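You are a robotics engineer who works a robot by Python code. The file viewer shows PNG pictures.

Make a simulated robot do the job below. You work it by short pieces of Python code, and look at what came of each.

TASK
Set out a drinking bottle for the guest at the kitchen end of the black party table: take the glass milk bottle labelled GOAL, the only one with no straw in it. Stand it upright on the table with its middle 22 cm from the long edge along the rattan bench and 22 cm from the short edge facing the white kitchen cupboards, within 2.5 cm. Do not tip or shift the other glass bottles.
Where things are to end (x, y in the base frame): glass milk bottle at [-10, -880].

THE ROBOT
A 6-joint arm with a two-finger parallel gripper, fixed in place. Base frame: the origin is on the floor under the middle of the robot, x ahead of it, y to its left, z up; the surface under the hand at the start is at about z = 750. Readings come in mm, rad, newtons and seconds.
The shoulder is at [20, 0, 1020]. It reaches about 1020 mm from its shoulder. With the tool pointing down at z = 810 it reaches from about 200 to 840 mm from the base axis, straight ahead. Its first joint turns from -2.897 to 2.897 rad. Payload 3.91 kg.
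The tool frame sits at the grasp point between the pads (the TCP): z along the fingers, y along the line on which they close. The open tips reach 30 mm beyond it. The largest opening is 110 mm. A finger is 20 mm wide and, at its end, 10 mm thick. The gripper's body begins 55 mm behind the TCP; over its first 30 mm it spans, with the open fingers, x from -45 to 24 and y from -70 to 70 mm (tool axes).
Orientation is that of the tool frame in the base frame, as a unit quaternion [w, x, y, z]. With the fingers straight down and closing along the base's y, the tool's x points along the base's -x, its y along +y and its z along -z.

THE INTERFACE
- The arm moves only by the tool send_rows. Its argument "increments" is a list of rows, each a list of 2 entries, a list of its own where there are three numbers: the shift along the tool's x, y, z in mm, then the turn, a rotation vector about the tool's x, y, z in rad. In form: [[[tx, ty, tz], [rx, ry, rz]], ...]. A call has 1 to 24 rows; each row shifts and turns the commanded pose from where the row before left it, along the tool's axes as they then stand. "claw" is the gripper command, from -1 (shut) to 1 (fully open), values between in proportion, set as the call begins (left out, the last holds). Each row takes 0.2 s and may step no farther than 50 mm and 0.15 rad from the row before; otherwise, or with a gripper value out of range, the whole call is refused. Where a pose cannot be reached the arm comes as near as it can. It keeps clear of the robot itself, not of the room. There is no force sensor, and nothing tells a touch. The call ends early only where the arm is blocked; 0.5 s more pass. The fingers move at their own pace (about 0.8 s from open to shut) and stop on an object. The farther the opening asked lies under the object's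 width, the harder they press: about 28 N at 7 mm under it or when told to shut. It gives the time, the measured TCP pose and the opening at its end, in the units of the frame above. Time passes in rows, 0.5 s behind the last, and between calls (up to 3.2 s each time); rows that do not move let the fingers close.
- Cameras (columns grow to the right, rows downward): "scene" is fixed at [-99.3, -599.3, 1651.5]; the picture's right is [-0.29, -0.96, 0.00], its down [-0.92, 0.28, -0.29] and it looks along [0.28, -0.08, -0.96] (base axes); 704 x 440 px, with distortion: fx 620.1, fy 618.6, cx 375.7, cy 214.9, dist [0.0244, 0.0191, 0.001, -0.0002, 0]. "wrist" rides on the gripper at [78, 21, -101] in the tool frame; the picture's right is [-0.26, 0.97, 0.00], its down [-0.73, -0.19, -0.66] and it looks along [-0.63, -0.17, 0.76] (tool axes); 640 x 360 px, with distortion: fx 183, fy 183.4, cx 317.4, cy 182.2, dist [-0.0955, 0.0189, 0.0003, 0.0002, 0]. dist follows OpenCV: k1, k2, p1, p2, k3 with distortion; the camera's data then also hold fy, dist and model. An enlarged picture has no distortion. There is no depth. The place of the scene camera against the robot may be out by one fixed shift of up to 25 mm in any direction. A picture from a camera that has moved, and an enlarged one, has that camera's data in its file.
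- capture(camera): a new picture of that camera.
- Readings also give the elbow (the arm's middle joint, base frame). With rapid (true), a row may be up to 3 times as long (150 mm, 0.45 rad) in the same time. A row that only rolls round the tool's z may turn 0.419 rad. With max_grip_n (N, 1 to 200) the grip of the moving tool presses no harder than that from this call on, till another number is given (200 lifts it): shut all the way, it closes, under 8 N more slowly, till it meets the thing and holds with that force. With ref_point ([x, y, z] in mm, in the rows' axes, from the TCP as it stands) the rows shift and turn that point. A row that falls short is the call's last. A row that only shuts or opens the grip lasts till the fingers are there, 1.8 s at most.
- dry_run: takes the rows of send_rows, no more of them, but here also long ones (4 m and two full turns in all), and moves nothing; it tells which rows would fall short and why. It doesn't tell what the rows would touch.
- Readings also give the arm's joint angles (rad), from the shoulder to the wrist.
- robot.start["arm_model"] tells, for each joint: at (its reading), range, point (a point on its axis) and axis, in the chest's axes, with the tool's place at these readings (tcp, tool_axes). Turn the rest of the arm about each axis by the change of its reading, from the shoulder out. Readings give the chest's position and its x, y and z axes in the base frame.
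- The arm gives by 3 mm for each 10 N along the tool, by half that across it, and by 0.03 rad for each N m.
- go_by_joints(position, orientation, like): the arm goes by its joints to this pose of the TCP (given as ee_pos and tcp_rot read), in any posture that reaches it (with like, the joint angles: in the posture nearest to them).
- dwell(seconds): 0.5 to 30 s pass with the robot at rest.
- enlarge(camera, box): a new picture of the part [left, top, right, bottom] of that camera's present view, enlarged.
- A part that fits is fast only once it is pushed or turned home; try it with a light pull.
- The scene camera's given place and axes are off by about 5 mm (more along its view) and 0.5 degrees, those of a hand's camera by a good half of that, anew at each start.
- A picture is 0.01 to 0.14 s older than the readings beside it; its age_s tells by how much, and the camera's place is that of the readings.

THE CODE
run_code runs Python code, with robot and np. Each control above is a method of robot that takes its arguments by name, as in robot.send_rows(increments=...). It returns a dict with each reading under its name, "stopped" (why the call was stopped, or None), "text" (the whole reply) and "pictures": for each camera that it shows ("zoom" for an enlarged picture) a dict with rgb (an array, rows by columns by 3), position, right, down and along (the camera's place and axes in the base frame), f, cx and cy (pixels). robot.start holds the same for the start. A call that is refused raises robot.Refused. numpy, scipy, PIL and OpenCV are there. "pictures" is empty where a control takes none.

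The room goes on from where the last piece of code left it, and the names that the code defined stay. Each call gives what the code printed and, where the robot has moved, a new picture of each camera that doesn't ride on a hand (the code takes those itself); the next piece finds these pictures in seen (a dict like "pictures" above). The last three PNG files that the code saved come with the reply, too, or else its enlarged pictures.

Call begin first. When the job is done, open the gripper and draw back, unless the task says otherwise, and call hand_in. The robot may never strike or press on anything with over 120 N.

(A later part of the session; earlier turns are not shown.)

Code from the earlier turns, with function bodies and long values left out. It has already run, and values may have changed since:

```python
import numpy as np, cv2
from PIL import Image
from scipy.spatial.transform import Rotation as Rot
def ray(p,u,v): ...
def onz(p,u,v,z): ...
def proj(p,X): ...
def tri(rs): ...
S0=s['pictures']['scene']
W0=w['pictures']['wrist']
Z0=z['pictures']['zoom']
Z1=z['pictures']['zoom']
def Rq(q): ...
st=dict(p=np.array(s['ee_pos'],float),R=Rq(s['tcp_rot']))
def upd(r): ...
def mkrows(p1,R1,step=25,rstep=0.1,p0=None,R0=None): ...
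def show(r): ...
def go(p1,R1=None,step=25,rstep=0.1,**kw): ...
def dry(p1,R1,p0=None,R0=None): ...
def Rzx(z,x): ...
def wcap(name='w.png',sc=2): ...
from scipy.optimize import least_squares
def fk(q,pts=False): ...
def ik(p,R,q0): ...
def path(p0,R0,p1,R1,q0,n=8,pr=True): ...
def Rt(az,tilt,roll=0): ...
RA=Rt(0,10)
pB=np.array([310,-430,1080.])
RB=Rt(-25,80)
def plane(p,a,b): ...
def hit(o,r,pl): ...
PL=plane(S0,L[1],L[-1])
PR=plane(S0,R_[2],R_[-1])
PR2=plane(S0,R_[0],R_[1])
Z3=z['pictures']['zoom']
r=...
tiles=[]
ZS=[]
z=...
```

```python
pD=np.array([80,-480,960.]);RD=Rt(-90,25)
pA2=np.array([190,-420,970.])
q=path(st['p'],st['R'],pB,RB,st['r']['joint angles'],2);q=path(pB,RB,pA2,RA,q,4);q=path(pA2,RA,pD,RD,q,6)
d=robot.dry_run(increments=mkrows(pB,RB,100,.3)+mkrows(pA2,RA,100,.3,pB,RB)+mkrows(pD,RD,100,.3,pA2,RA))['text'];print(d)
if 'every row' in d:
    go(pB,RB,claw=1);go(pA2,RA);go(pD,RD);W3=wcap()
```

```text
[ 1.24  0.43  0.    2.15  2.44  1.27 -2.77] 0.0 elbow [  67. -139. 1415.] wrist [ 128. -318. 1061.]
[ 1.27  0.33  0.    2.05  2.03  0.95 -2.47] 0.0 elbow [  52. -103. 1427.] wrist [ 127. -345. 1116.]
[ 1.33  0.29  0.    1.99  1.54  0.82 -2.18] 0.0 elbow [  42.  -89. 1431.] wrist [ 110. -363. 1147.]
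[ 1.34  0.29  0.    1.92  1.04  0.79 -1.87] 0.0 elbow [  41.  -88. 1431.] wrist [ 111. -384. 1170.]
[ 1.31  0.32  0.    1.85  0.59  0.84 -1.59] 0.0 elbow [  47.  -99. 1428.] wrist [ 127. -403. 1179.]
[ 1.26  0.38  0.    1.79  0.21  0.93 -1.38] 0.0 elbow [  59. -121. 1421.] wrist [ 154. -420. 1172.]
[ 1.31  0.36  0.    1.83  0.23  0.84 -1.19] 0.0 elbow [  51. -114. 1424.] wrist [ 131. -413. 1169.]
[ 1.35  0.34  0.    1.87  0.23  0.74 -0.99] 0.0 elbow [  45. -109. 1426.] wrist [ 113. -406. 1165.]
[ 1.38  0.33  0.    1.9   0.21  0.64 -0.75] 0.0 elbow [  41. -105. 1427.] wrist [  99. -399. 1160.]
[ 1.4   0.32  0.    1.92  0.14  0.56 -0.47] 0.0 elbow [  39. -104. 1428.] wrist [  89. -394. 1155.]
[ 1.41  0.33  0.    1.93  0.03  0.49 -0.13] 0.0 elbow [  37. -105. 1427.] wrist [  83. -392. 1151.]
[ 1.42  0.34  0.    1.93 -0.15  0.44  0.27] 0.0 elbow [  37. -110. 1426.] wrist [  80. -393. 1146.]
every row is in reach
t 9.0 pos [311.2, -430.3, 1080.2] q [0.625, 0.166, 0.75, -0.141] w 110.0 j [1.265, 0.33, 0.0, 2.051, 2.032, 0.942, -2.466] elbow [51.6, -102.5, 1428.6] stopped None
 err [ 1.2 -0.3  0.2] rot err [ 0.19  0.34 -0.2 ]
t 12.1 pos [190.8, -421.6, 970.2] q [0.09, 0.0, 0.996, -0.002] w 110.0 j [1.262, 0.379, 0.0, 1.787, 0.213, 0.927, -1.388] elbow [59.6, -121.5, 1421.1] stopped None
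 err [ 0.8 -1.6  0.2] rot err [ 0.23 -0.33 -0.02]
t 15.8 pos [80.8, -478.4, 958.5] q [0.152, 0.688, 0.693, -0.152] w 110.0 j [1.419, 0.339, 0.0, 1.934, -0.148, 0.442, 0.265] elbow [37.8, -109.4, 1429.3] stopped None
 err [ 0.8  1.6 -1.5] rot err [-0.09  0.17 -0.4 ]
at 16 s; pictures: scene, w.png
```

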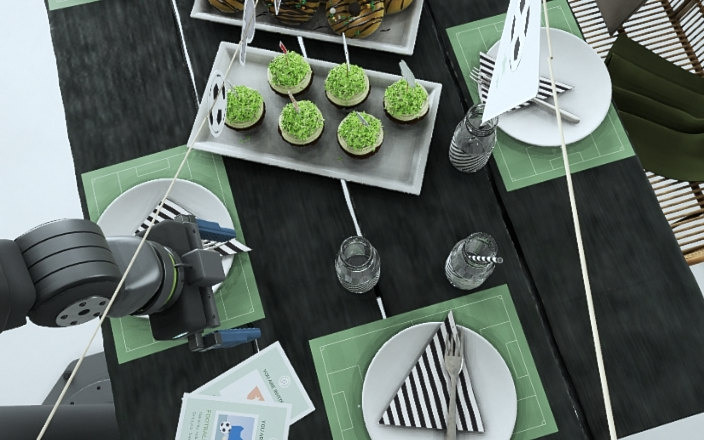

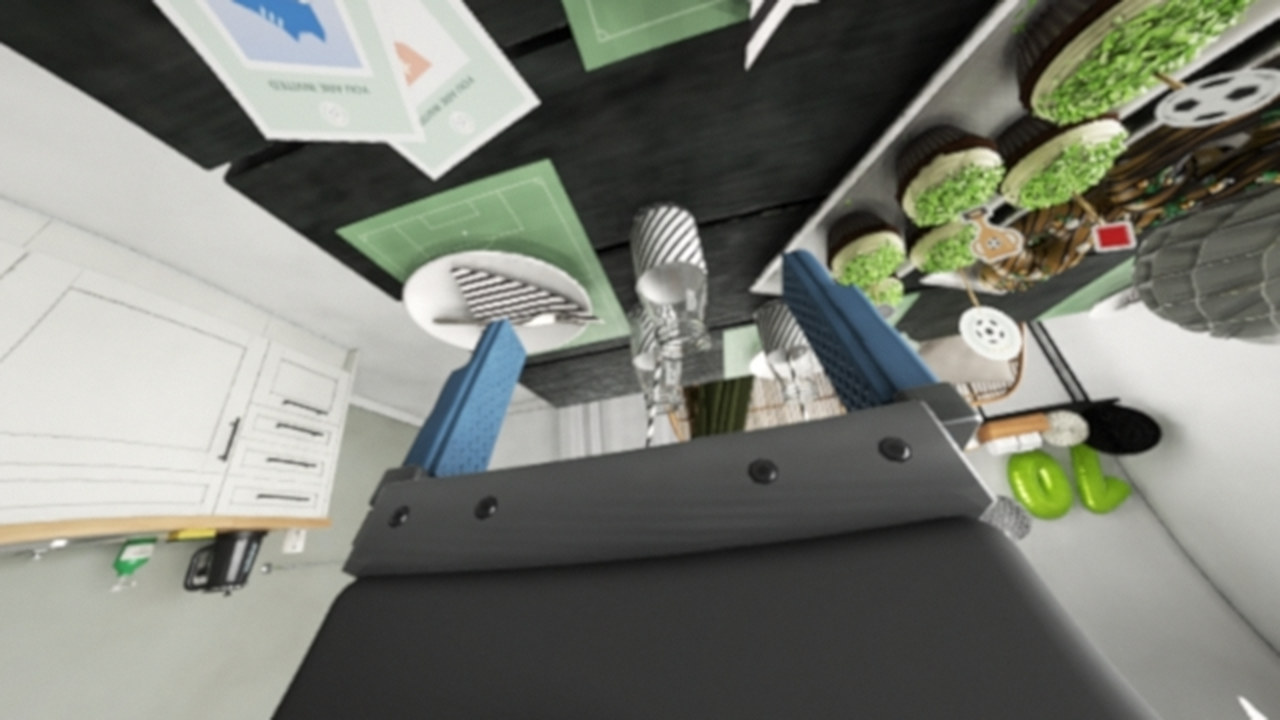

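```python
def zoom(cam,box,name,sc=2):
    z=robot.enlarge(camera=cam,box=box)['pictures']['zoom'];h,w_=z['rgb'].shape[:2]
    Image.fromarray(z['rgb']).resize((w_*sc,h*sc),Image.LANCZOS).save(name);return z
Z4=zoom('wrist',[245,95,425,196],'a.png')
Z5=zoom('scene',[302,228,414,298],'b.png')
Z1b=Image.fromarray(Z1['rgb']).resize((1280,716),Image.LANCZOS).save('c.png')
```

```text
at 16 s; pictures: a.png, b.png, c.png
```

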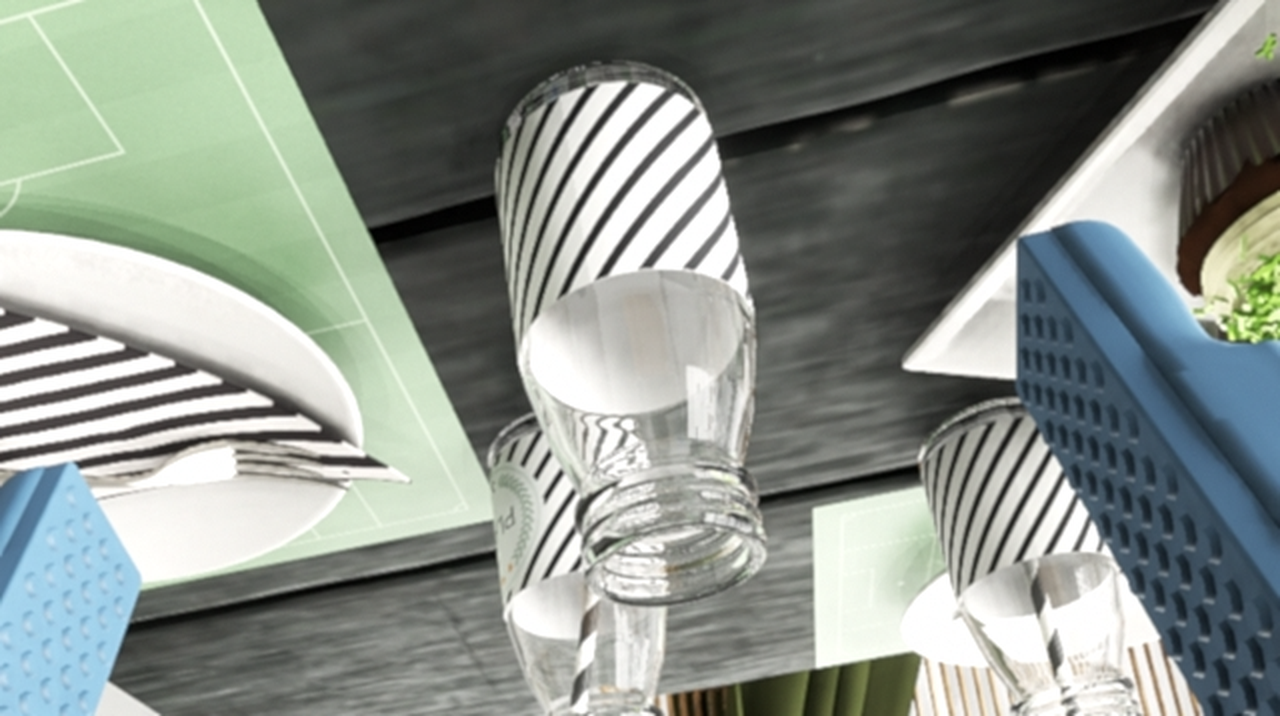

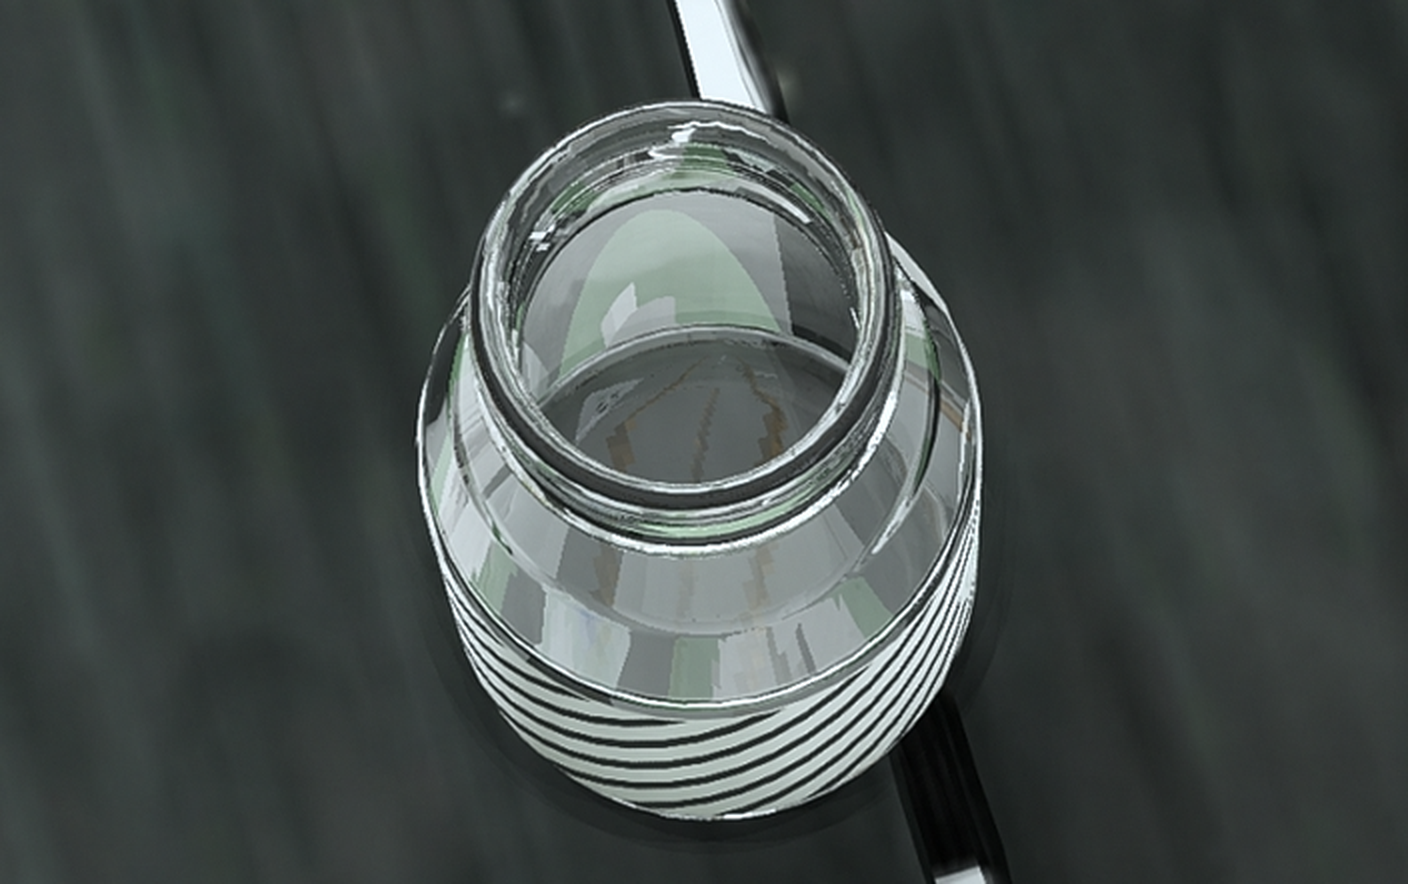

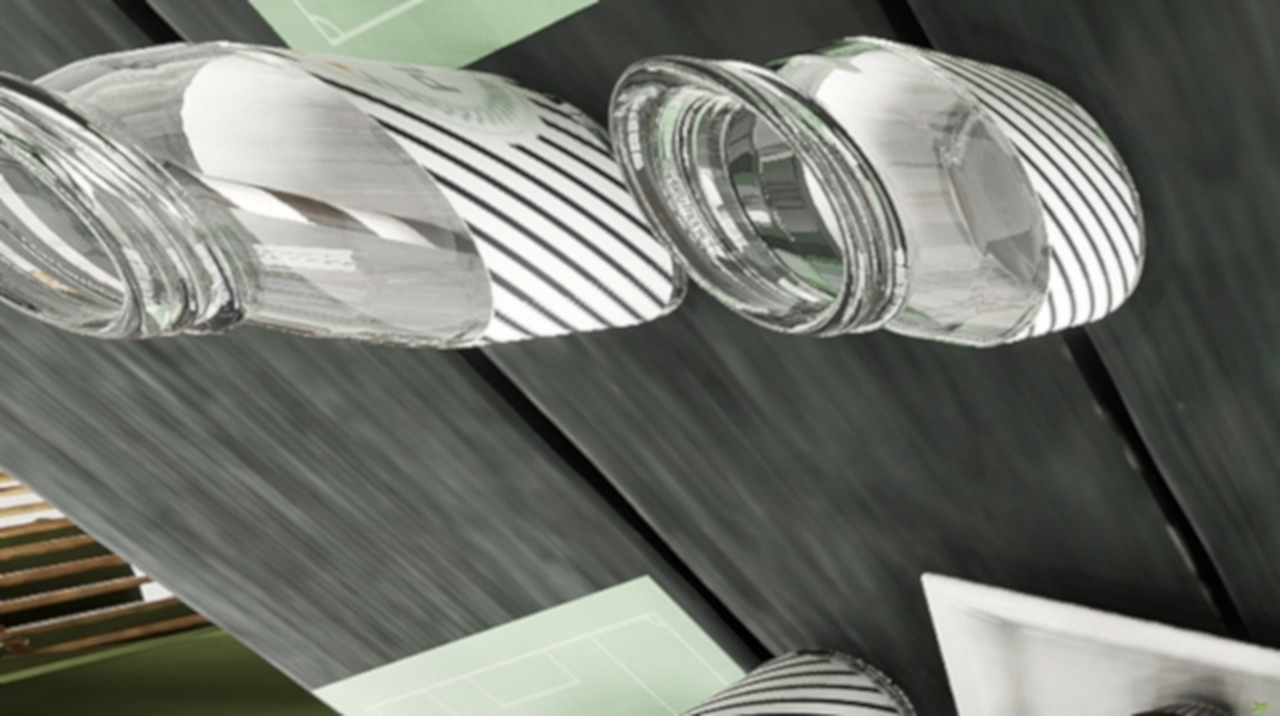

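```python
print('rim wrist',tri([ray(Z4,678/2,560/2),ray(Z1,728/2,195/2)]))
print('rim all',tri([ray(Z4,678/2,560/2),ray(Z1,728/2,195/2),ray(Z5,683/2,303/2)]))
# table features
print('mat3 corner',tri([ray(Z4,813/2,507/2),ray(Z1,648/2,575/2)]),onz(S0,1014/2-.25,382/2-.25,750))
print('tray corner',tri([ray(Z4,903/2,366/2),ray(Z1,924/2,574/2)]),onz(S0,838/2,389/2,775))
print('napkin tip',tri([ray(W0,618/2,117/2),ray(W3,747/2,68/2)]),onz(S0,503/2,499/2,770))
for n,a,b in [('matA',(550,159),(618,682)),('matB',(588,70),(529,636)),('card',(540,102),(557,683)),('card2',(434,179),(630,819))]:
    print(n,onz(W3,a[0]/2-.25,a[1]/2-.25,750).round(1),onz(S0,b[0]/2-.25,b[1]/2-.25,750).round(1),tri([ray(W3,a[0]/2-.25,a[1]/2-.25),ray(S0,b[0]/2-.25,b[1]/2-.25)]))
def fitcirc(obs,x0):
    def f(x):
        out=[]
        for p,pts in obs:
            for u,v in pts:
                X=onz(p,u/2-.25,v/2-.25,x[2]);out.append(np.hypot(*(X[:2]-x[:2]))-x[3])
        return out
    r=least_squares(f,x0);return r.x.round(1),np.round(r.fun,1)
print(fitcirc([(Z4,[(590,573),(610,595),(660,605),(720,592),(757,568),(767,545)]),(Z1,[(610,120),(622,75),(660,57),(625,190),(680,262),(740,315),(790,334),(848,260),(800,160),(730,85)])],[80,-625,880,22]))
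print(fitcirc([(Z4,[(560,72),(610,61),(660,67),(695,92),(525,97)]),(Z1,[(1143,240),(1135,290),(1130,180),(1100,125)])],[80,-625,750,28]))
```

```text
rim wrist (array([  90.66439114, -629.31935193,  890.40616465]), [np.float64(4.16683430621782), np.float64(4.166834306217797)])
rim all (array([  88.37829098, -630.27542491,  888.55968632]), [np.float64(6.203353370244898), np.float64(2.567700071136786), np.float64(4.387056785828533)])
mat3 corner (array([ 148.59009856, -872.56333161,  757.68687314]), [np.float64(3.4619870962990995), np.float64(3.4619870962990342)]) [ 143.43868773 -883.14642708  750.        ]
tray corner (array([ 175.50683172, -740.04319275,  780.01132198]), [np.float64(2.9304557983431203), np.float64(2.930455798343141)]) [ 169.00211048 -747.96644181  775.        ]
napkin tip (array([ 160.61714426, -488.60656396,  796.05662348]), [np.float64(1.5094415700917494), np.float64(1.5094415700917683)]) [ 160.45990483 -488.44413664  770.        ]
matA [  21.9 -537.6  750. ] [  11.8 -533.   750. ] (array([  16.76738569, -535.59820744,  748.38900097]), [np.float64(5.5158415445247355), np.float64(5.515841544524656)])
matB [  71.4 -485.7  750. ] [  62.1 -480.   750. ] (array([  66.76316875, -482.48541292,  751.31738859]), [np.float64(5.416954562978907), np.float64(5.416954562978832)])
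card [  33.4 -495.2  750. ] [  23.8 -491.1  750. ] (array([  28.48767703, -493.5672963 ,  747.22407306]), [np.float64(5.135477824175849), np.float64(5.1354778241757595)])
card2 [ -72.4 -522.3  750. ] [ -80.7 -516.9  750. ] (array([ -77.21768474, -520.15507971,  748.08959711]), [np.float64(4.825742479719351), np.float64(4.825742479719394)])
(array([  90.9, -631.2,  889.8,   20.8]), array([-2.9, -4.7, -1.6,  0.9,  2.3,  3.5,  2. ,  2.8,  3.1,  1.5, -1.2,
       -1.5, -1.9, -2.6, -1.5,  1.7]))
(array([  90.1, -634.9,  758.8,   34.2]), array([ 0. ,  1.1,  1.9,  1.4, -2.5, -1.4, -3.1,  0.5,  2.1]))
at 16 s; pictures: none, as the robot has not moved
```

```python
for P,uv in [((10,55,30),(1018,238)),((10,-55,30),(75,465)),((-10,55,30),(1018,390)),((-10,-55,30),(141,580))]:
    X=st['p']+st['R'].apply(P);o,r=ray(Z4,uv[0]/2-.25,uv[1]/2-.25)
    ot=st['R'].inv().apply(o-st['p']);rt=st['R'].inv().apply(r)
    print(P,(proj(Z4,X)[0]*2+.5).round(),uv,'hit z=30',(ot+rt*(30-ot[2])/rt[2]).round(1))
print('cam in tool',ot)
V={}
V['D']=dict(p=st['p'].copy(),R=st['R'],W=W3,Z=Z4)
go([90,-560,950],Rt(-90,25));W4=wcap('w.png')
V['E']=dict(p=st['p'].copy(),R=st['R'],W=W4)
uv=proj(W4,[90,-630,840])[0];print(uv)
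Z6=zoom('wrist',[int(uv[0]-125),int(uv[1]-70),int(uv[0]+125),int(uv[1]+70)],'a.png')
```

```text
(10, 55, 30) [970. 210.] (1018, 238) hit z=30 [ 5.4 60.1 30. ]
(10, -55, 30) [ 54. 433.] (75, 465) hit z=30 [  5.1 -54.8  30. ]
(-10, 55, 30) [973. 368.] (1018, 390) hit z=30 [-14.4  60.2  30. ]
(-10, -55, 30) [128. 556.] (141, 580) hit z=30 [-14.2 -55.1  30. ]
cam in tool [  75.78980547   20.57664665 -100.44011648]
t 17.1 pos [89.4, -559.3, 949.4] q [0.152, 0.692, 0.69, -0.152] w 110.0 j [1.424, 0.508, 0.0, 1.71, -0.134, 0.499, 0.251] elbow [45.8, -175.2, 1402.0] stopped None
 err [-0.6  0.7 -0.6] rot err [0.04 0.19 0.16]
[321.2135441  122.97378751]
at 17 s; pictures: scene, w.png, a.png
```

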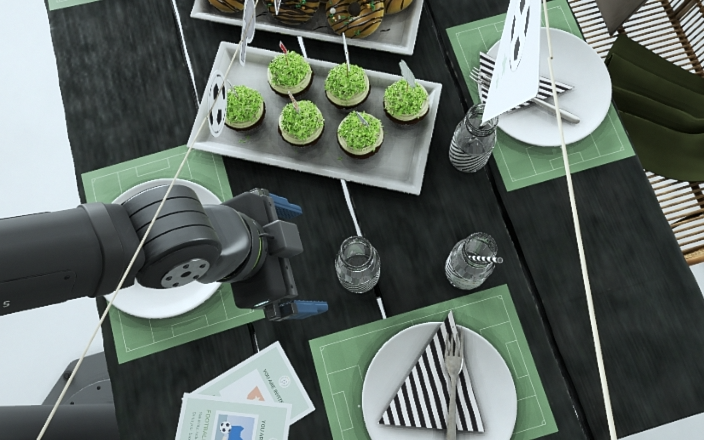

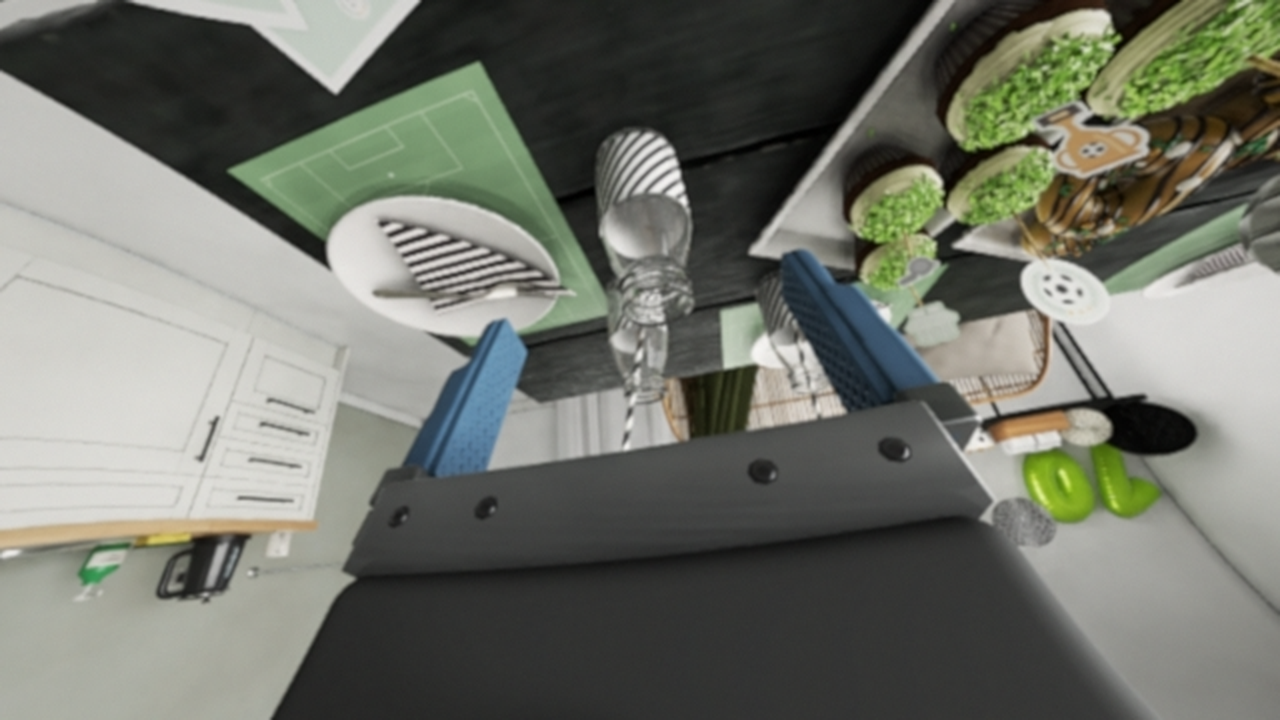

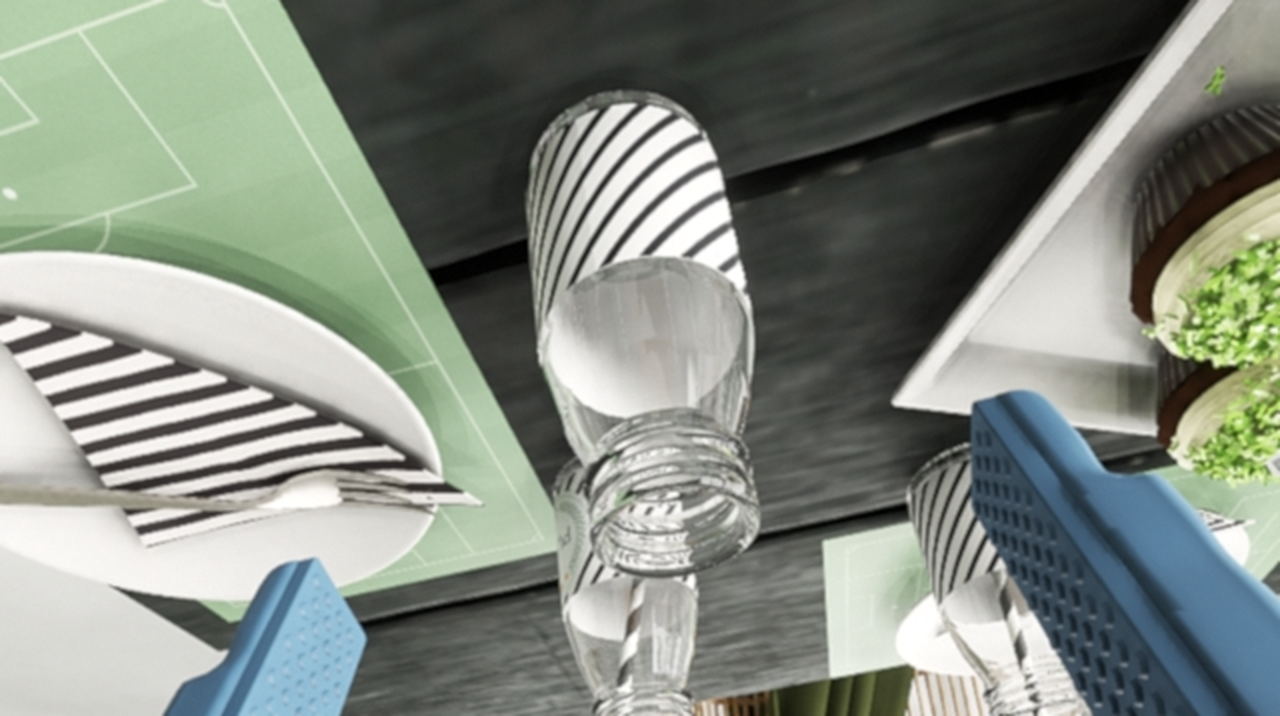

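```python
def corr(p,c):
    M=np.c_[p['right'],p['down'],p['along']];M2=M@Rot.from_rotvec(c[3:]).as_matrix()
    q=dict(p);q['position']=np.array(p['position'])+M@c[:3];q['right'],q['down'],q['along']=M2.T;return q
F={'mat3':[(Z4,813,507),(Z1,648,575),(Z6,823,541),(S0,1014,382)],
'tray':[(Z4,903,366),(Z1,924,574),(Z6,893,402),(S0,838,389)],
'nap1':[(Z4,410,481),(Z6,482,502),(S0,901,622)],
'nap2':[(W0,617,117),(W3,747,68),(S0,503,499)],
'matA':[(W3,550,159),(W4,478,62),(S0,618,682)],
'matE':[(W3,336,232),(W4,228,171)],
'card2':[(W3,434,179),(W4,335,94),(S0,630,819)],
'matB':[(W3,588,70),(S0,529,636)],
'matL':[(Z4,122,152),(Z6,195,186)],
'matC':[(Z4,468,510),(Z6,543,538),(Z1,335,45),(S0,1003,590)],
'rim':[(Z4,678,560),(Z1,728,195),(Z6,678,527),(Z5,683,303)]}
isS=lambda p: abs(p['position'][2]-1651.5)<1
flat=['mat3','matA','matE','matB','matL','matC']
tips=[((10,55,30),(1018,238)),((10,-55,30),(75,465)),((-10,55,30),(1018,390)),((-10,-55,30),(141,580))]
# camera in nominal tool frame
rt_=np.array([-0.2592,0.9659,0]);
TZ=dict(Z4);Mt=np.c_[[-0.2606,0.9654,0.],[-0.7300,-0.1970,-0.6545],[-0.6319,-0.1706,0.7560]]
print(np.round(V['D']['R'].inv().as_matrix()@np.c_[Z4['right'],Z4['down'],Z4['along']],4),np.round(V['E']['R'].inv().as_matrix()@np.c_[W4['right'],W4['down'],W4['along']],4),V['E']['R'].inv().apply(W4['position']-V['E']['p']),sep='\n')
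TZ['position']=np.array([78,21,-101.]);TZ['right'],TZ['down'],TZ['along']=Mt.T
names=list(F)
def res(x,pr=False):
    cw,cs,zt=x[:6],x[6:12],x[12];out=[]
    for i,n in enumerate(names):
        X=x[13+3*i:16+3*i]
        for p,u,v in F[n]:
            q=corr(p,cs if isS(p) else cw);o,r=ray(q,u/2-.25,v/2-.25);e=np.cross(X-o,r);out+=list(e/1.2)
            if pr: print(n,round(np.linalg.norm(e),1),end='; ')
        if n in flat: out.append((X[2]-zt)/0.7)
        if pr: print(X.round(1))
    for P,(u,v) in tips:
        o,r=ray(corr(TZ,cw),u/2-.25,v/2-.25);e=np.cross(np.array(P)-o,r);out+=list(e/1.0)
        if pr: print('tip',np.linalg.norm(e).round(1))
    return np.r_[out,cw[:3]/3,cw[3:]/.006,cs[:3]/15,cs[3:]/.009,(zt-750)/5]
x0=np.r_[np.zeros(12),750,np.concatenate([tri([ray(p,u/2,v/2) for p,u,v in F[n]])[0] for n in names])]
r=least_squares(res,x0,x_scale='jac');res(r.x,True);CW,CS=r.x[:6],r.x[6:12];print(CW.round(4),CS.round(4),r.x[12])
print(fitcirc([(corr(Z4,CW),[(590,573),(610,595),(660,605),(720,592),(757,568),(767,545)]),(corr(Z1,CW),[(610,120),(622,75),(660,57),(625,190),(680,262),(740,315),(790,334),(848,260),(800,160),(730,85)]),(corr(Z6,CW),[(595,550),(620,570),(670,577),(725,562),(755,535),(760,510)]),(corr(Z5,CS),[(470,310),(695,99),(897,280),(690,510),(540,160),(840,160),(530,450),(830,450)])],[80,-625,880,22]))
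```

```text
[[-0.257  -0.7277 -0.6359]
 [ 0.9664 -0.1948 -0.1675]
 [-0.0019 -0.6576  0.7533]]
[[-0.2551 -0.7302 -0.6339]
 [ 0.9669 -0.1919 -0.1682]
 [ 0.0011 -0.6559  0.7548]]
[  77.26786087   21.02493797 -101.80942815]
mat3 0.2; mat3 0.4; mat3 0.1; mat3 0.7; [ 148.  -877.8  753.1]
tray 0.6; tray 0.4; tray 0.4; tray 0.3; [ 175.2 -746.7  773.4]
nap1 1.0; nap1 0.7; nap1 1.1; [ 6.000e-01 -7.353e+02  7.833e+02]
nap2 1.1; nap2 1.1; nap2 0.3; [ 160.6 -495.   786. ]
matA 0.8; matA 1.0; matA 0.3; [  19.5 -537.4  753.1]
matE 0.4; matE 0.4; [-186.9 -535.6  753.1]
card2 0.3; card2 0.3; card2 0.3; [ -70.7 -522.2  754.7]
matB 0.6; matB 0.6; [  68.5 -486.4  753.2]
matL 0.1; matL 0.1; [ -32.8 -594.6  753.1]
matC 0.5; matC 1.1; matC 0.3; matC 0.2; [   3.8 -816.1  753. ]
rim 0.6; rim 2.0; rim 1.2; rim 0.4; [  90.5 -631.8  886.1]
tip 0.7
tip 0.8
tip 0.2
tip 0.7
[-2.6049e+00 -2.1812e+00  5.8317e+00 -3.8000e-03 -1.0000e-03 -1.1000e-03] [ 2.13720e+00 -5.12250e+00  2.32508e+01 -3.00000e-04 -3.30000e-03
 -2.50000e-03] 753.0993739922147
(array([  90.8, -632.3,  887.2,   20.5]), array([ 0.2, -1.1,  0.3,  0.2, -0.3,  0.3, -0.1,  0.1,  0.3,  0.6, -0.4,
        0.8,  0.9, -1. , -2.3, -0.6,  0.6, -0.3, -0.5, -0.4, -0.3,  0.8,
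        1.1, -0.4, -0.2,  0.8, -0.1, -0.3,  1.3,  0.1]))
at 17 s; pictures: none, as the robot has not moved
```

```python
B=np.array([90.7,-632.2])
def prof(p,u,v,c=B):
    o,r=ray(p,u/2-.25,v/2-.25);t=((c-o[:2])@r[:2])/(r[:2]@r[:2]);X=o+t*r;return round(float(np.linalg.norm(X[:2]-c)),1),round(float(X[2]),1)
Zc=corr(Z4,CW)
print('left',[prof(Zc,*a) for a in [(495,180),(505,270),(518,350),(527,390),(555,450),(578,495),(576,520),(583,550),(588,570)]])
print('right',[prof(Zc,*a) for a in [(714,135),(735,225),(752,305),(757,350),(752,420),(745,465),(757,490),(763,520),(767,545)]])
Sc=corr(S0,CS);Z0c=corr(Z0,CS)
print('b2 rim',onz(Z0c,537,165,887),'straw top',[onz(Z0c,603,203,z).round() for z in (930,950,970)])
print('straw',tri([ray(Sc,500,260),ray(corr(W4,CW),623/2,452/2)]))
for n,uv in dict(e1=(704,290),e2=(569,0),e3=(655,426),e4=(704,412),m1=(507,285),m2=(557,432),g1=(509,232),g2=(524,270),g3=(545,318),g4=(590,432)).items(): print(n,onz(Sc,*uv,752).round())
Z7=zoom('scene',[440,220,704,440],'a.png')
```

```text
left [(30.1, 762.9), (30.7, 794.3), (30.1, 820.3), (29.2, 832.7), (24.4, 851.0), (20.4, 864.3), (21.8, 871.1), (21.2, 879.3), (20.7, 884.7)]
right [(30.2, 765.2), (30.2, 796.3), (29.7, 821.8), (28.4, 835.0), (23.6, 853.7), (19.8, 865.0), (21.3, 872.4), (21.1, 880.4), (20.8, 886.8)]
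b2 rim [  50.47633699 -778.69098797  887.        ] straw top [array([  23., -786.,  930.]), array([  20., -781.,  950.]), array([  17., -776.,  970.])]
straw (array([  22.39707152, -784.65590484,  935.48976807]), [np.float64(0.12663947270547485), np.float64(0.12663947270544776)])
e1 [  -71. -1093.   752.]
e2 [  433. -1091.   752.]
e3 [-219. -951.  752.]
e4 [ -220. -1020.   752.]
m1 [  15. -829.  752.]
m2 [-190. -824.  752.]
g1 [  88. -859.  752.]
g2 [  28. -860.  752.]
g3 [ -45. -864.  752.]
g4 [-202. -866.  752.]
at 17 s; pictures: a.png
```

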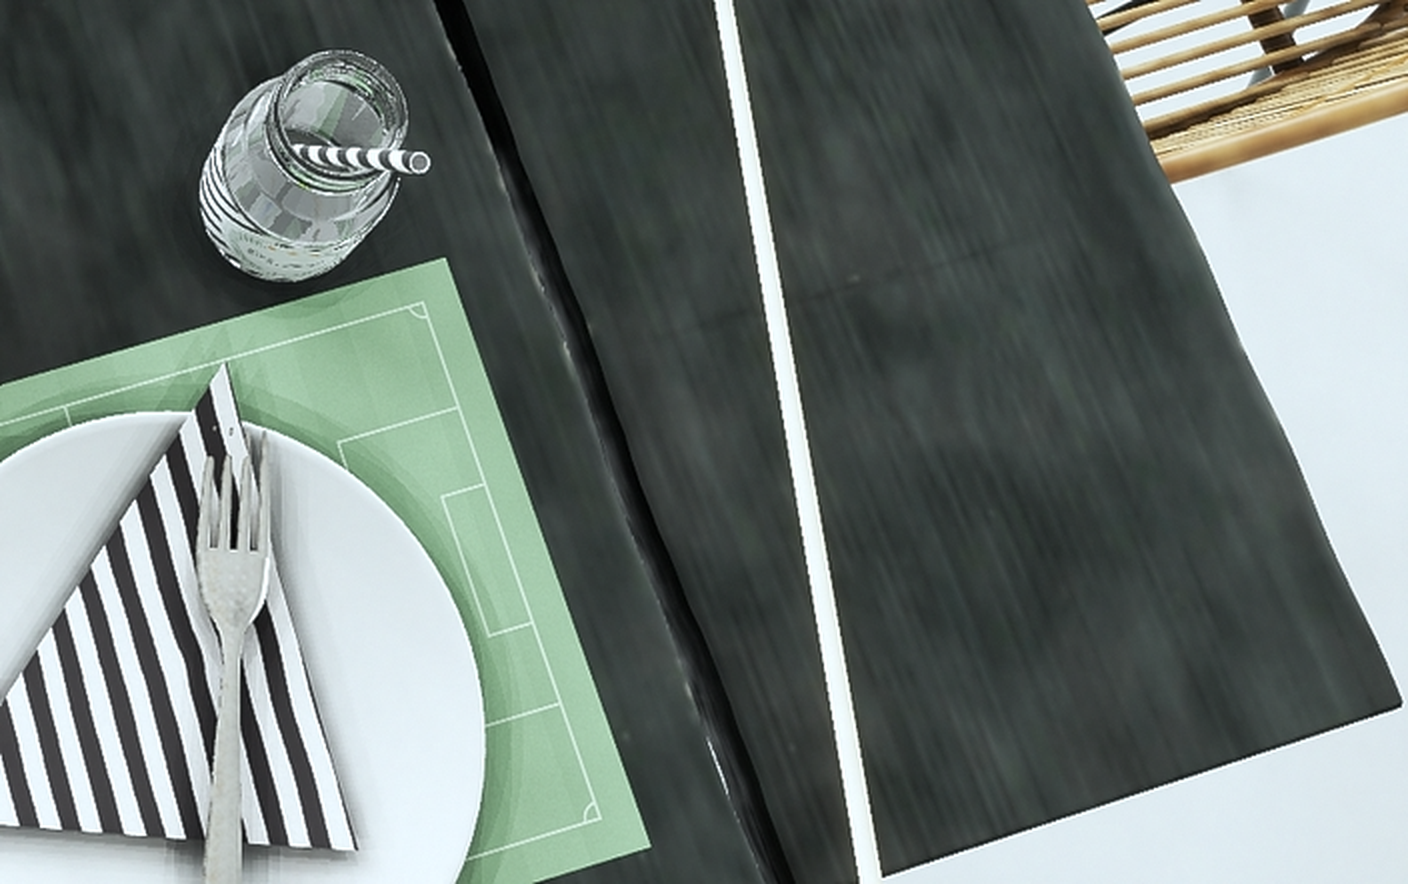

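```python
Z7c=corr(Z7,CS)
for uv in [(1402,707),(1300,470),(1243,345),(1170,185),(1090,0),(882,877),(1140,793),(530,270),(560,262),(590,420),(612,410),(500,160),(522,155)]: print(uv,onz(Z7c,uv[0]/2,uv[1]/2,752).round(1))
RG=Rt(-37,60,180)
straw=np.array([22,-785,936.]);b2=np.array([50.5,-778.7,887])
q=st['r']['joint angles']
pF=np.array([30,-540,980.]);RM=Rt(-55,45,60);pM=np.array([60,-530,975.])
q=path(st['p'],st['R'],pM,RM,q,4);print();q=path(pM,RM,pF,RG,q,6);print()
hG=np.array([np.cos(np.radians(-37)),np.sin(np.radians(-37)),0])
for P in ([91,-632,876],[91,-632,945],[-70,-700,945],[-80,-830,945],[-10,-882,945],[-10,-882,876]):
    q,e=ik(np.array(P,float),RG,q);PP=fk(q,True)[2]
    print(P,q.round(2),round(e,1),PP[3].round(),PP[5].round(),'straw in tool',RG.inv().apply(straw-P).round(),'b2',RG.inv().apply(b2-P).round())
```

```text
(1402, 707) [ -220.7 -1085.5   752. ]
(1300, 470) [ -138.9 -1087.4   752. ]
(1243, 345) [  -93.5 -1087.3   752. ]
(1170, 185) [  -33.5 -1087.2   752. ]
(1090, 0) [   38.4 -1088.7   752. ]
(882, 877) [-220.6 -896.1  752. ]
(1140, 793) [-220.8 -989.2  752. ]
(530, 270) [   3.4 -856.4  752. ]
(560, 262) [   3.1 -867.6  752. ]
(590, 420) [ -52.2 -857.7  752. ]
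(612, 410) [ -51.1 -866.3  752. ]
(500, 160) [  44.1 -860.2  752. ]
(522, 155) [  43.5 -868.4  752. ]
[1.49 0.47 0.   1.76 0.19 0.44 0.04] 0.0 elbow [  34. -164. 1407.] wrist [  58. -460. 1137.]
[ 1.55  0.45  0.    1.81  0.56  0.41 -0.23] 0.0 elbow [  23. -154. 1412.] wrist [  29. -445. 1135.]
[ 1.62  0.43  0.    1.86  0.94  0.44 -0.51] 0.0 elbow [  14. -147. 1415.] wrist [ 1.000e+00 -4.280e+02  1.129e+03]
[ 1.68  0.42  0.    1.91  1.26  0.51 -0.72] 0.0 elbow [   5. -142. 1416.] wrist [ -23. -411. 1120.]

[ 1.71  0.44  0.    1.87  1.19  0.61 -0.37] 0.0 elbow [-1.000e+00 -1.490e+02  1.413e+03] wrist [ -39. -422. 1121.]
[ 1.75  0.46  0.    1.84  1.18  0.7  -0.07] 0.0 elbow [  -8. -158. 1409.] wrist [ -56. -431. 1119.]
[1.78 0.49 0.   1.82 1.21 0.79 0.2 ] 0.0 elbow [ -15. -167. 1405.] wrist [ -73. -436. 1113.]
[1.81 0.52 0.   1.81 1.26 0.86 0.44] 0.0 elbow [ -23. -176. 1400.] wrist [ -89. -439. 1104.]
[1.84 0.54 0.   1.81 1.33 0.93 0.68] 0.0 elbow [ -31. -183. 1396.] wrist [-102. -437. 1094.]
[1.87 0.56 0.   1.82 1.41 0.97 0.91] 0.0 elbow [ -37. -189. 1392.] wrist [-112. -433. 1082.]

[91, -632, 876] [1.71 0.88 0.   1.59 1.6  0.86 0.8 ] 0.0 [ -21. -302. 1310.] [ -51. -525.  978.] straw in tool [ 70. 164.   2.] b2 [ 37. 142.  43.]
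[91, -632, 945] [1.71 0.75 0.   1.59 1.49 0.86 0.97] 0.0 [ -15. -262. 1348.] [ -51. -525. 1047.] straw in tool [ 11. 164.  37.] b2 [-22. 142.  77.]
[-70, -700, 945] [1.94 0.94 0.   1.22 1.24 1.08 1.14] 0.0 [ -96. -298. 1293.] [-212. -593. 1047.] straw in tool [ 55.  13. 112.] b2 [ 22. -10. 153.]
[-80, -830, 945] [1.89 1.23 0.   0.62 1.11 1.16 1.48] 0.0 [-102. -367. 1187.] [-222. -723. 1047.] straw in tool [ 19. -97.  52.] b2 [ -14. -120.   93.]
[-10, -882, 945] [1.79 1.35 0.   0.37 1.06 1.12 1.65] 0.0 [ -67. -394. 1139.] [-152. -775. 1047.] straw in tool [-24. -97. -24.] b2 [ -57. -119.   17.]
[-10, -882, 876] [1.79 1.44 0.   0.37 1.1  1.08 1.56] 0.0 [ -69. -403. 1103.] [-152. -775.  978.] straw in tool [ 36. -97. -58.] b2 [   3. -119.  -17.]
at 17 s; pictures: none, as the robot has not moved
```

```python
d=robot.dry_run(increments=mkrows(pM,RM,50,.15)+mkrows(pF,RG,100,.3,pM,RM))['text'];print(d)
if 'every row' in d:
    go(pM,RM);go(pF,RG)
    zG=RG.apply([0,0,1]);G=np.array([90.7,-632.2,876.])
    print(G-zG*100)
    go(G-zG*100+[0,0,10],RG);W5=wcap()
```

```text
every row is in reach
t 19.2 pos [59.4, -529.7, 975.8] q [0.385, 0.778, 0.497, 0.016] w 110.0 j [1.677, 0.417, 0.0, 1.909, 1.272, 0.511, -0.738] elbow [5.2, -143.4, 1416.3] stopped None
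 err [-0.6  0.3  0.8] rot err [-0.25 -0.19 -0.16]
t 23.9 pos [30.8, -540.3, 979.9] q [0.158, 0.822, -0.275, 0.473] w 110.0 j [1.862, 0.56, 0.0, 1.815, 1.407, 0.963, 0.916] elbow [-34.6, -187.0, 1392.6] stopped None
 err [ 0.8 -0.3 -0.1] rot err [ 0.03 -0.17  0.01]
[  21.53613599 -580.08129016  926.        ]
t 24.9 pos [21.4, -579.6, 938.1] q [0.158, 0.822, -0.274, 0.473] w 110.0 j [1.861, 0.707, 0.0, 1.705, 1.436, 0.956, 0.867] elbow [-53.4, -241.3, 1358.8] stopped None
 err [-0.1  0.5  2.1] rot err [ 0.08 -0.16 -0.08]
at 25 s; pictures: scene, w.png
```

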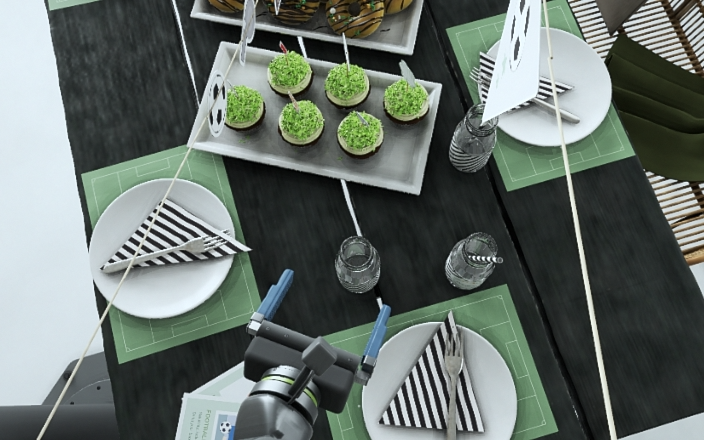

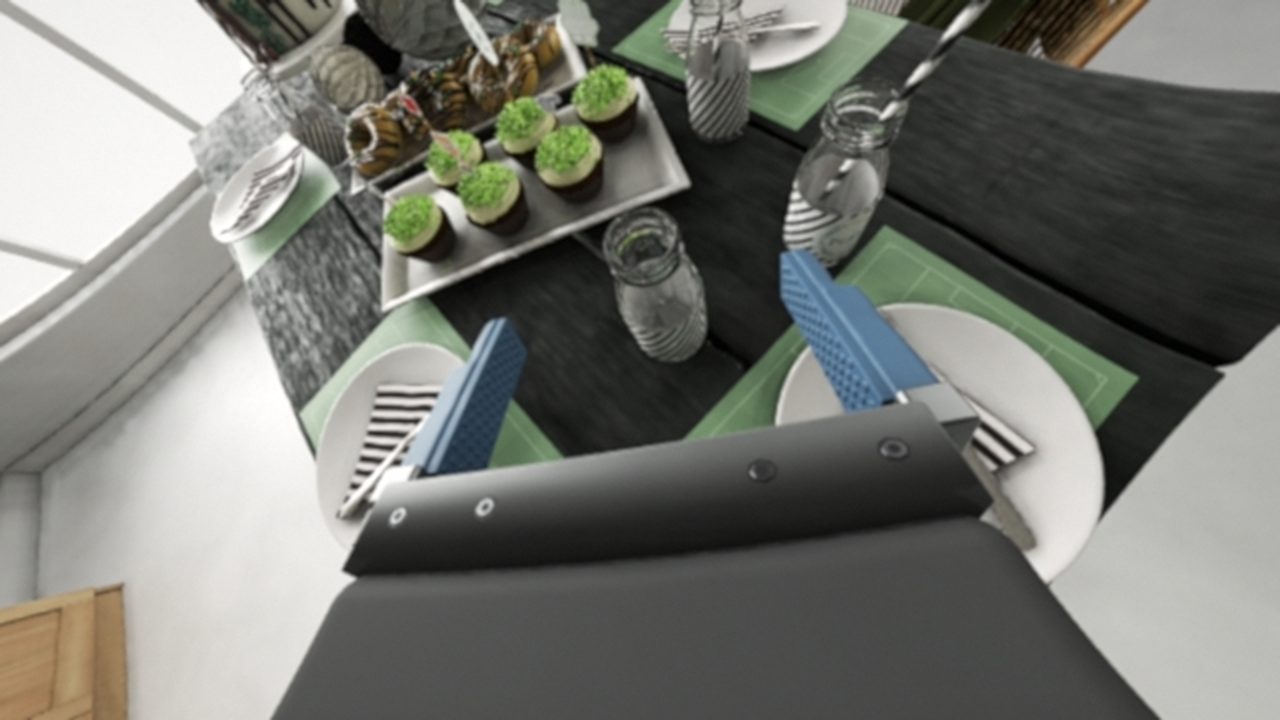

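```python
PROF=[(30,753),(30.2,765),(30.2,821),(24,852),(20,865),(21.3,872),(20.8,887)]
def overlay(p,c,name,dz=0,sc=2,prof=PROF):
    h,w_=p['rgb'].shape[:2];im=cv2.resize(p['rgb'],(w_*sc,h*sc),interpolation=cv2.INTER_CUBIC).copy()
    pc=corr(p,CS if isS(p) else CW);a=np.linspace(0,2*np.pi,40)
    for rr,zz in (prof[0],prof[2],prof[-1]):
        for uv in proj(pc,np.c_[c[0]+rr*np.cos(a),c[1]+rr*np.sin(a),np.full(40,zz+dz)]):
            cv2.circle(im,tuple(np.round((uv+.5)*sc-.5).astype(int).tolist()),2,(255,0,0),-1)
    Image.fromarray(im).save(name)
Z8=zoom('wrist',[80,0,260,101],'a.png')
Z9=zoom('wrist',[240,92,420,193],'b.png');overlay(Z9,B,'b.png')
Z10=zoom('wrist',[330,0,570,135],'c.png')
```

```text
at 25 s; pictures: a.png, b.png, c.png
```

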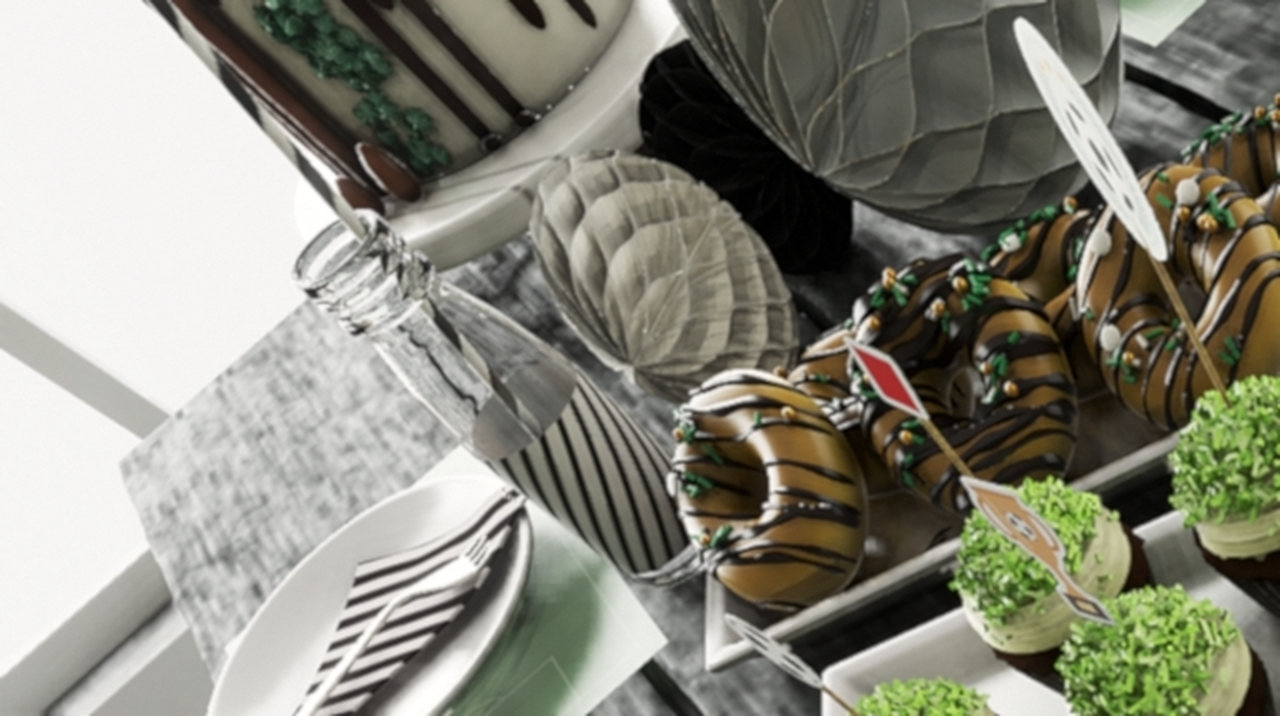

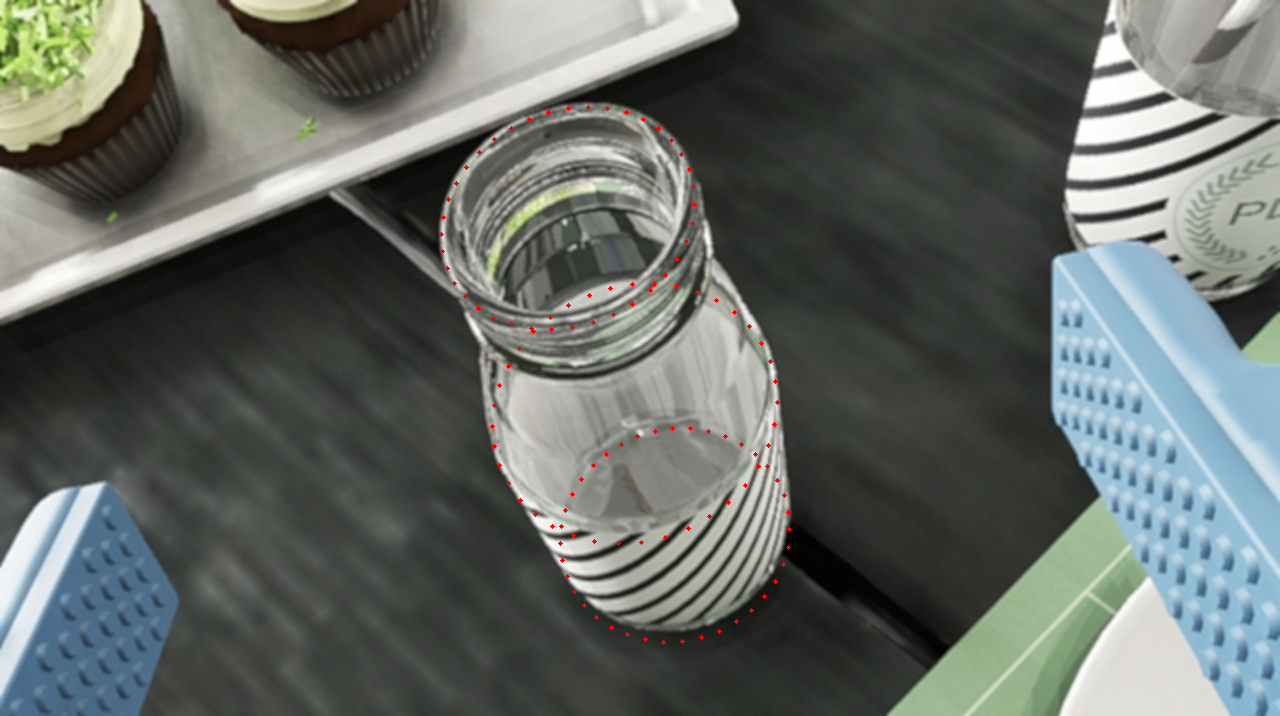

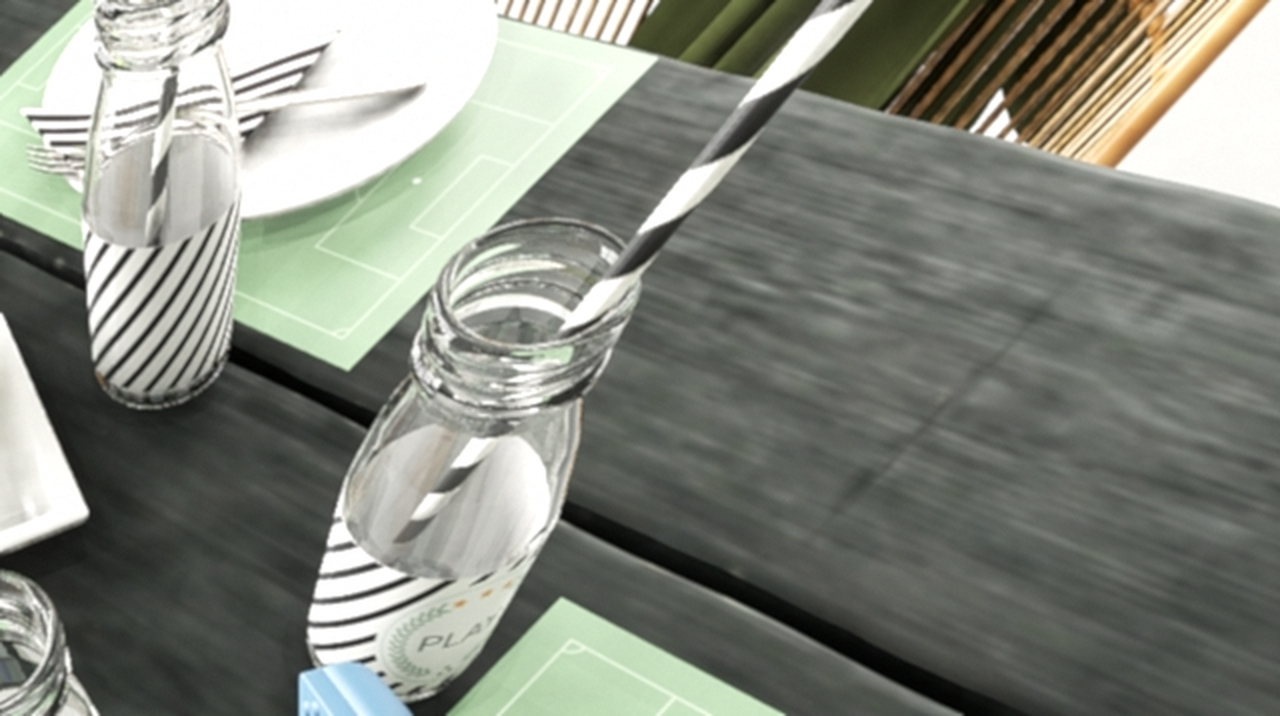

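```python
Z10c=corr(Z10,CW)
pl=plane(Z10c,(575/2,325/2),(845/2,0))
o,r=ray(Z7c,419/2,161/2);tip=hit(o,r,pl);o,r=ray(Z7c,300/2,153/2);low=hit(o,r,pl);print(tip,low)
print(proj(Z10c,np.array([low,tip]))*2)
SP=np.array([low+(tip-low)*k for k in np.linspace(0,1,12)])
def boxd(X,lo,hi): return np.linalg.norm(np.maximum(np.maximum(np.array(lo)-X,X-np.array(hi)),0),axis=1).min()
def clear(P,R,half=45):
    X=R.inv().apply(SP-P)
    return dict(body=round(boxd(X,[-45,-70,-130],[30,70,-55])),fing=round(boxd(X,[-12,-half,-55],[12,half,30])),cam=round(boxd(X,[30,-10,-140],[105,50,-80])))
WP=[[91,-632,955],[-70,-690,955],[-95,-830,955],[-50,-870,945],[-8,-879,935],[-8,-879,876]]
for a,b in zip(WP[:-1],WP[1:]):
    for k in (0.33,.66,1): P=np.array(a)+(np.array(b)-a)*k;print(P.round(),clear(P,RG))
print(clear(np.array([-8,-879,876]),RG,70))
```

```text
[  20.63048156 -781.33874648  948.30426004] [  54.24851511 -776.5322193   824.82231449]
[[427.8952704  502.09374582]
 [892.91457244 -57.53854128]]
[  38. -651.  955.] {'body': 123, 'fing': 77, 'cam': 153}
[ -15. -670.  955.] {'body': 142, 'fing': 67, 'cam': 167}
[ -70 -690  955] {'body': 171, 'fing': 95, 'cam': 194}
[ -78. -736.  955.] {'body': 151, 'fing': 74, 'cam': 176}
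[ -86. -782.  955.] {'body': 132, 'fing': 57, 'cam': 166}
[ -95 -830  955] {'body': 119, 'fing': 71, 'cam': 170}
[ -80. -843.  952.] {'body': 102, 'fing': 66, 'cam': 156}
[ -65. -856.  948.] {'body': 86, 'fing': 67, 'cam': 144}
[ -50 -870  945] {'body': 71, 'fing': 68, 'cam': 134}
[ -36. -873.  942.] {'body': 57, 'fing': 62, 'cam': 122}
[ -22. -876.  938.] {'body': 44, 'fing': 56, 'cam': 112}
[  -8 -879  935] {'body': 31, 'fing': 50, 'cam': 102}
[  -8. -879.  916.] {'body': 26, 'fing': 50, 'cam': 93}
[  -8. -879.  896.] {'body': 25, 'fing': 53, 'cam': 88}
[  -8 -879  876] {'body': 28, 'fing': 57, 'cam': 86}
{'body': 28, 'fing': 33, 'cam': 86}
at 25 s; pictures: none, as the robot has not moved
```

```python
go(G-zG*50,RG,step=15);go(G,RG,step=10,claw=0.4)
Z11=zoom('wrist',[200,110,440,245],'a.png');overlay(Z11,B,'a.png')
print(st['R'].inv().apply(G-st['p']))
Z12=zoom('scene',[280,210,440,310],'b.png')
```

```text
t 26.1 pos [56.4, -607.7, 898.2] q [0.159, 0.82, -0.275, 0.477] w 110.0 j [1.778, 0.813, 0.0, 1.649, 1.536, 0.908, 0.812] elbow [-36.7, -277.3, 1331.9] stopped None
 err [ 0.3 -1.6 -2.8] rot err [0.02 0.34 0.09]
t 27.6 pos [89.0, -633.1, 876.4] q [0.16, 0.822, -0.277, 0.472] w 76.9 j [1.705, 0.878, 0.0, 1.59, 1.595, 0.852, 0.806] elbow [-24.3, -301.4, 1310.4] stopped None
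 err [-1.7 -0.9  0.4] rot err [-0.3  -0.24  0.07]
[ 0.06320393 -1.74668139  0.89727887]
at 28 s; pictures: scene, a.png, b.png
```

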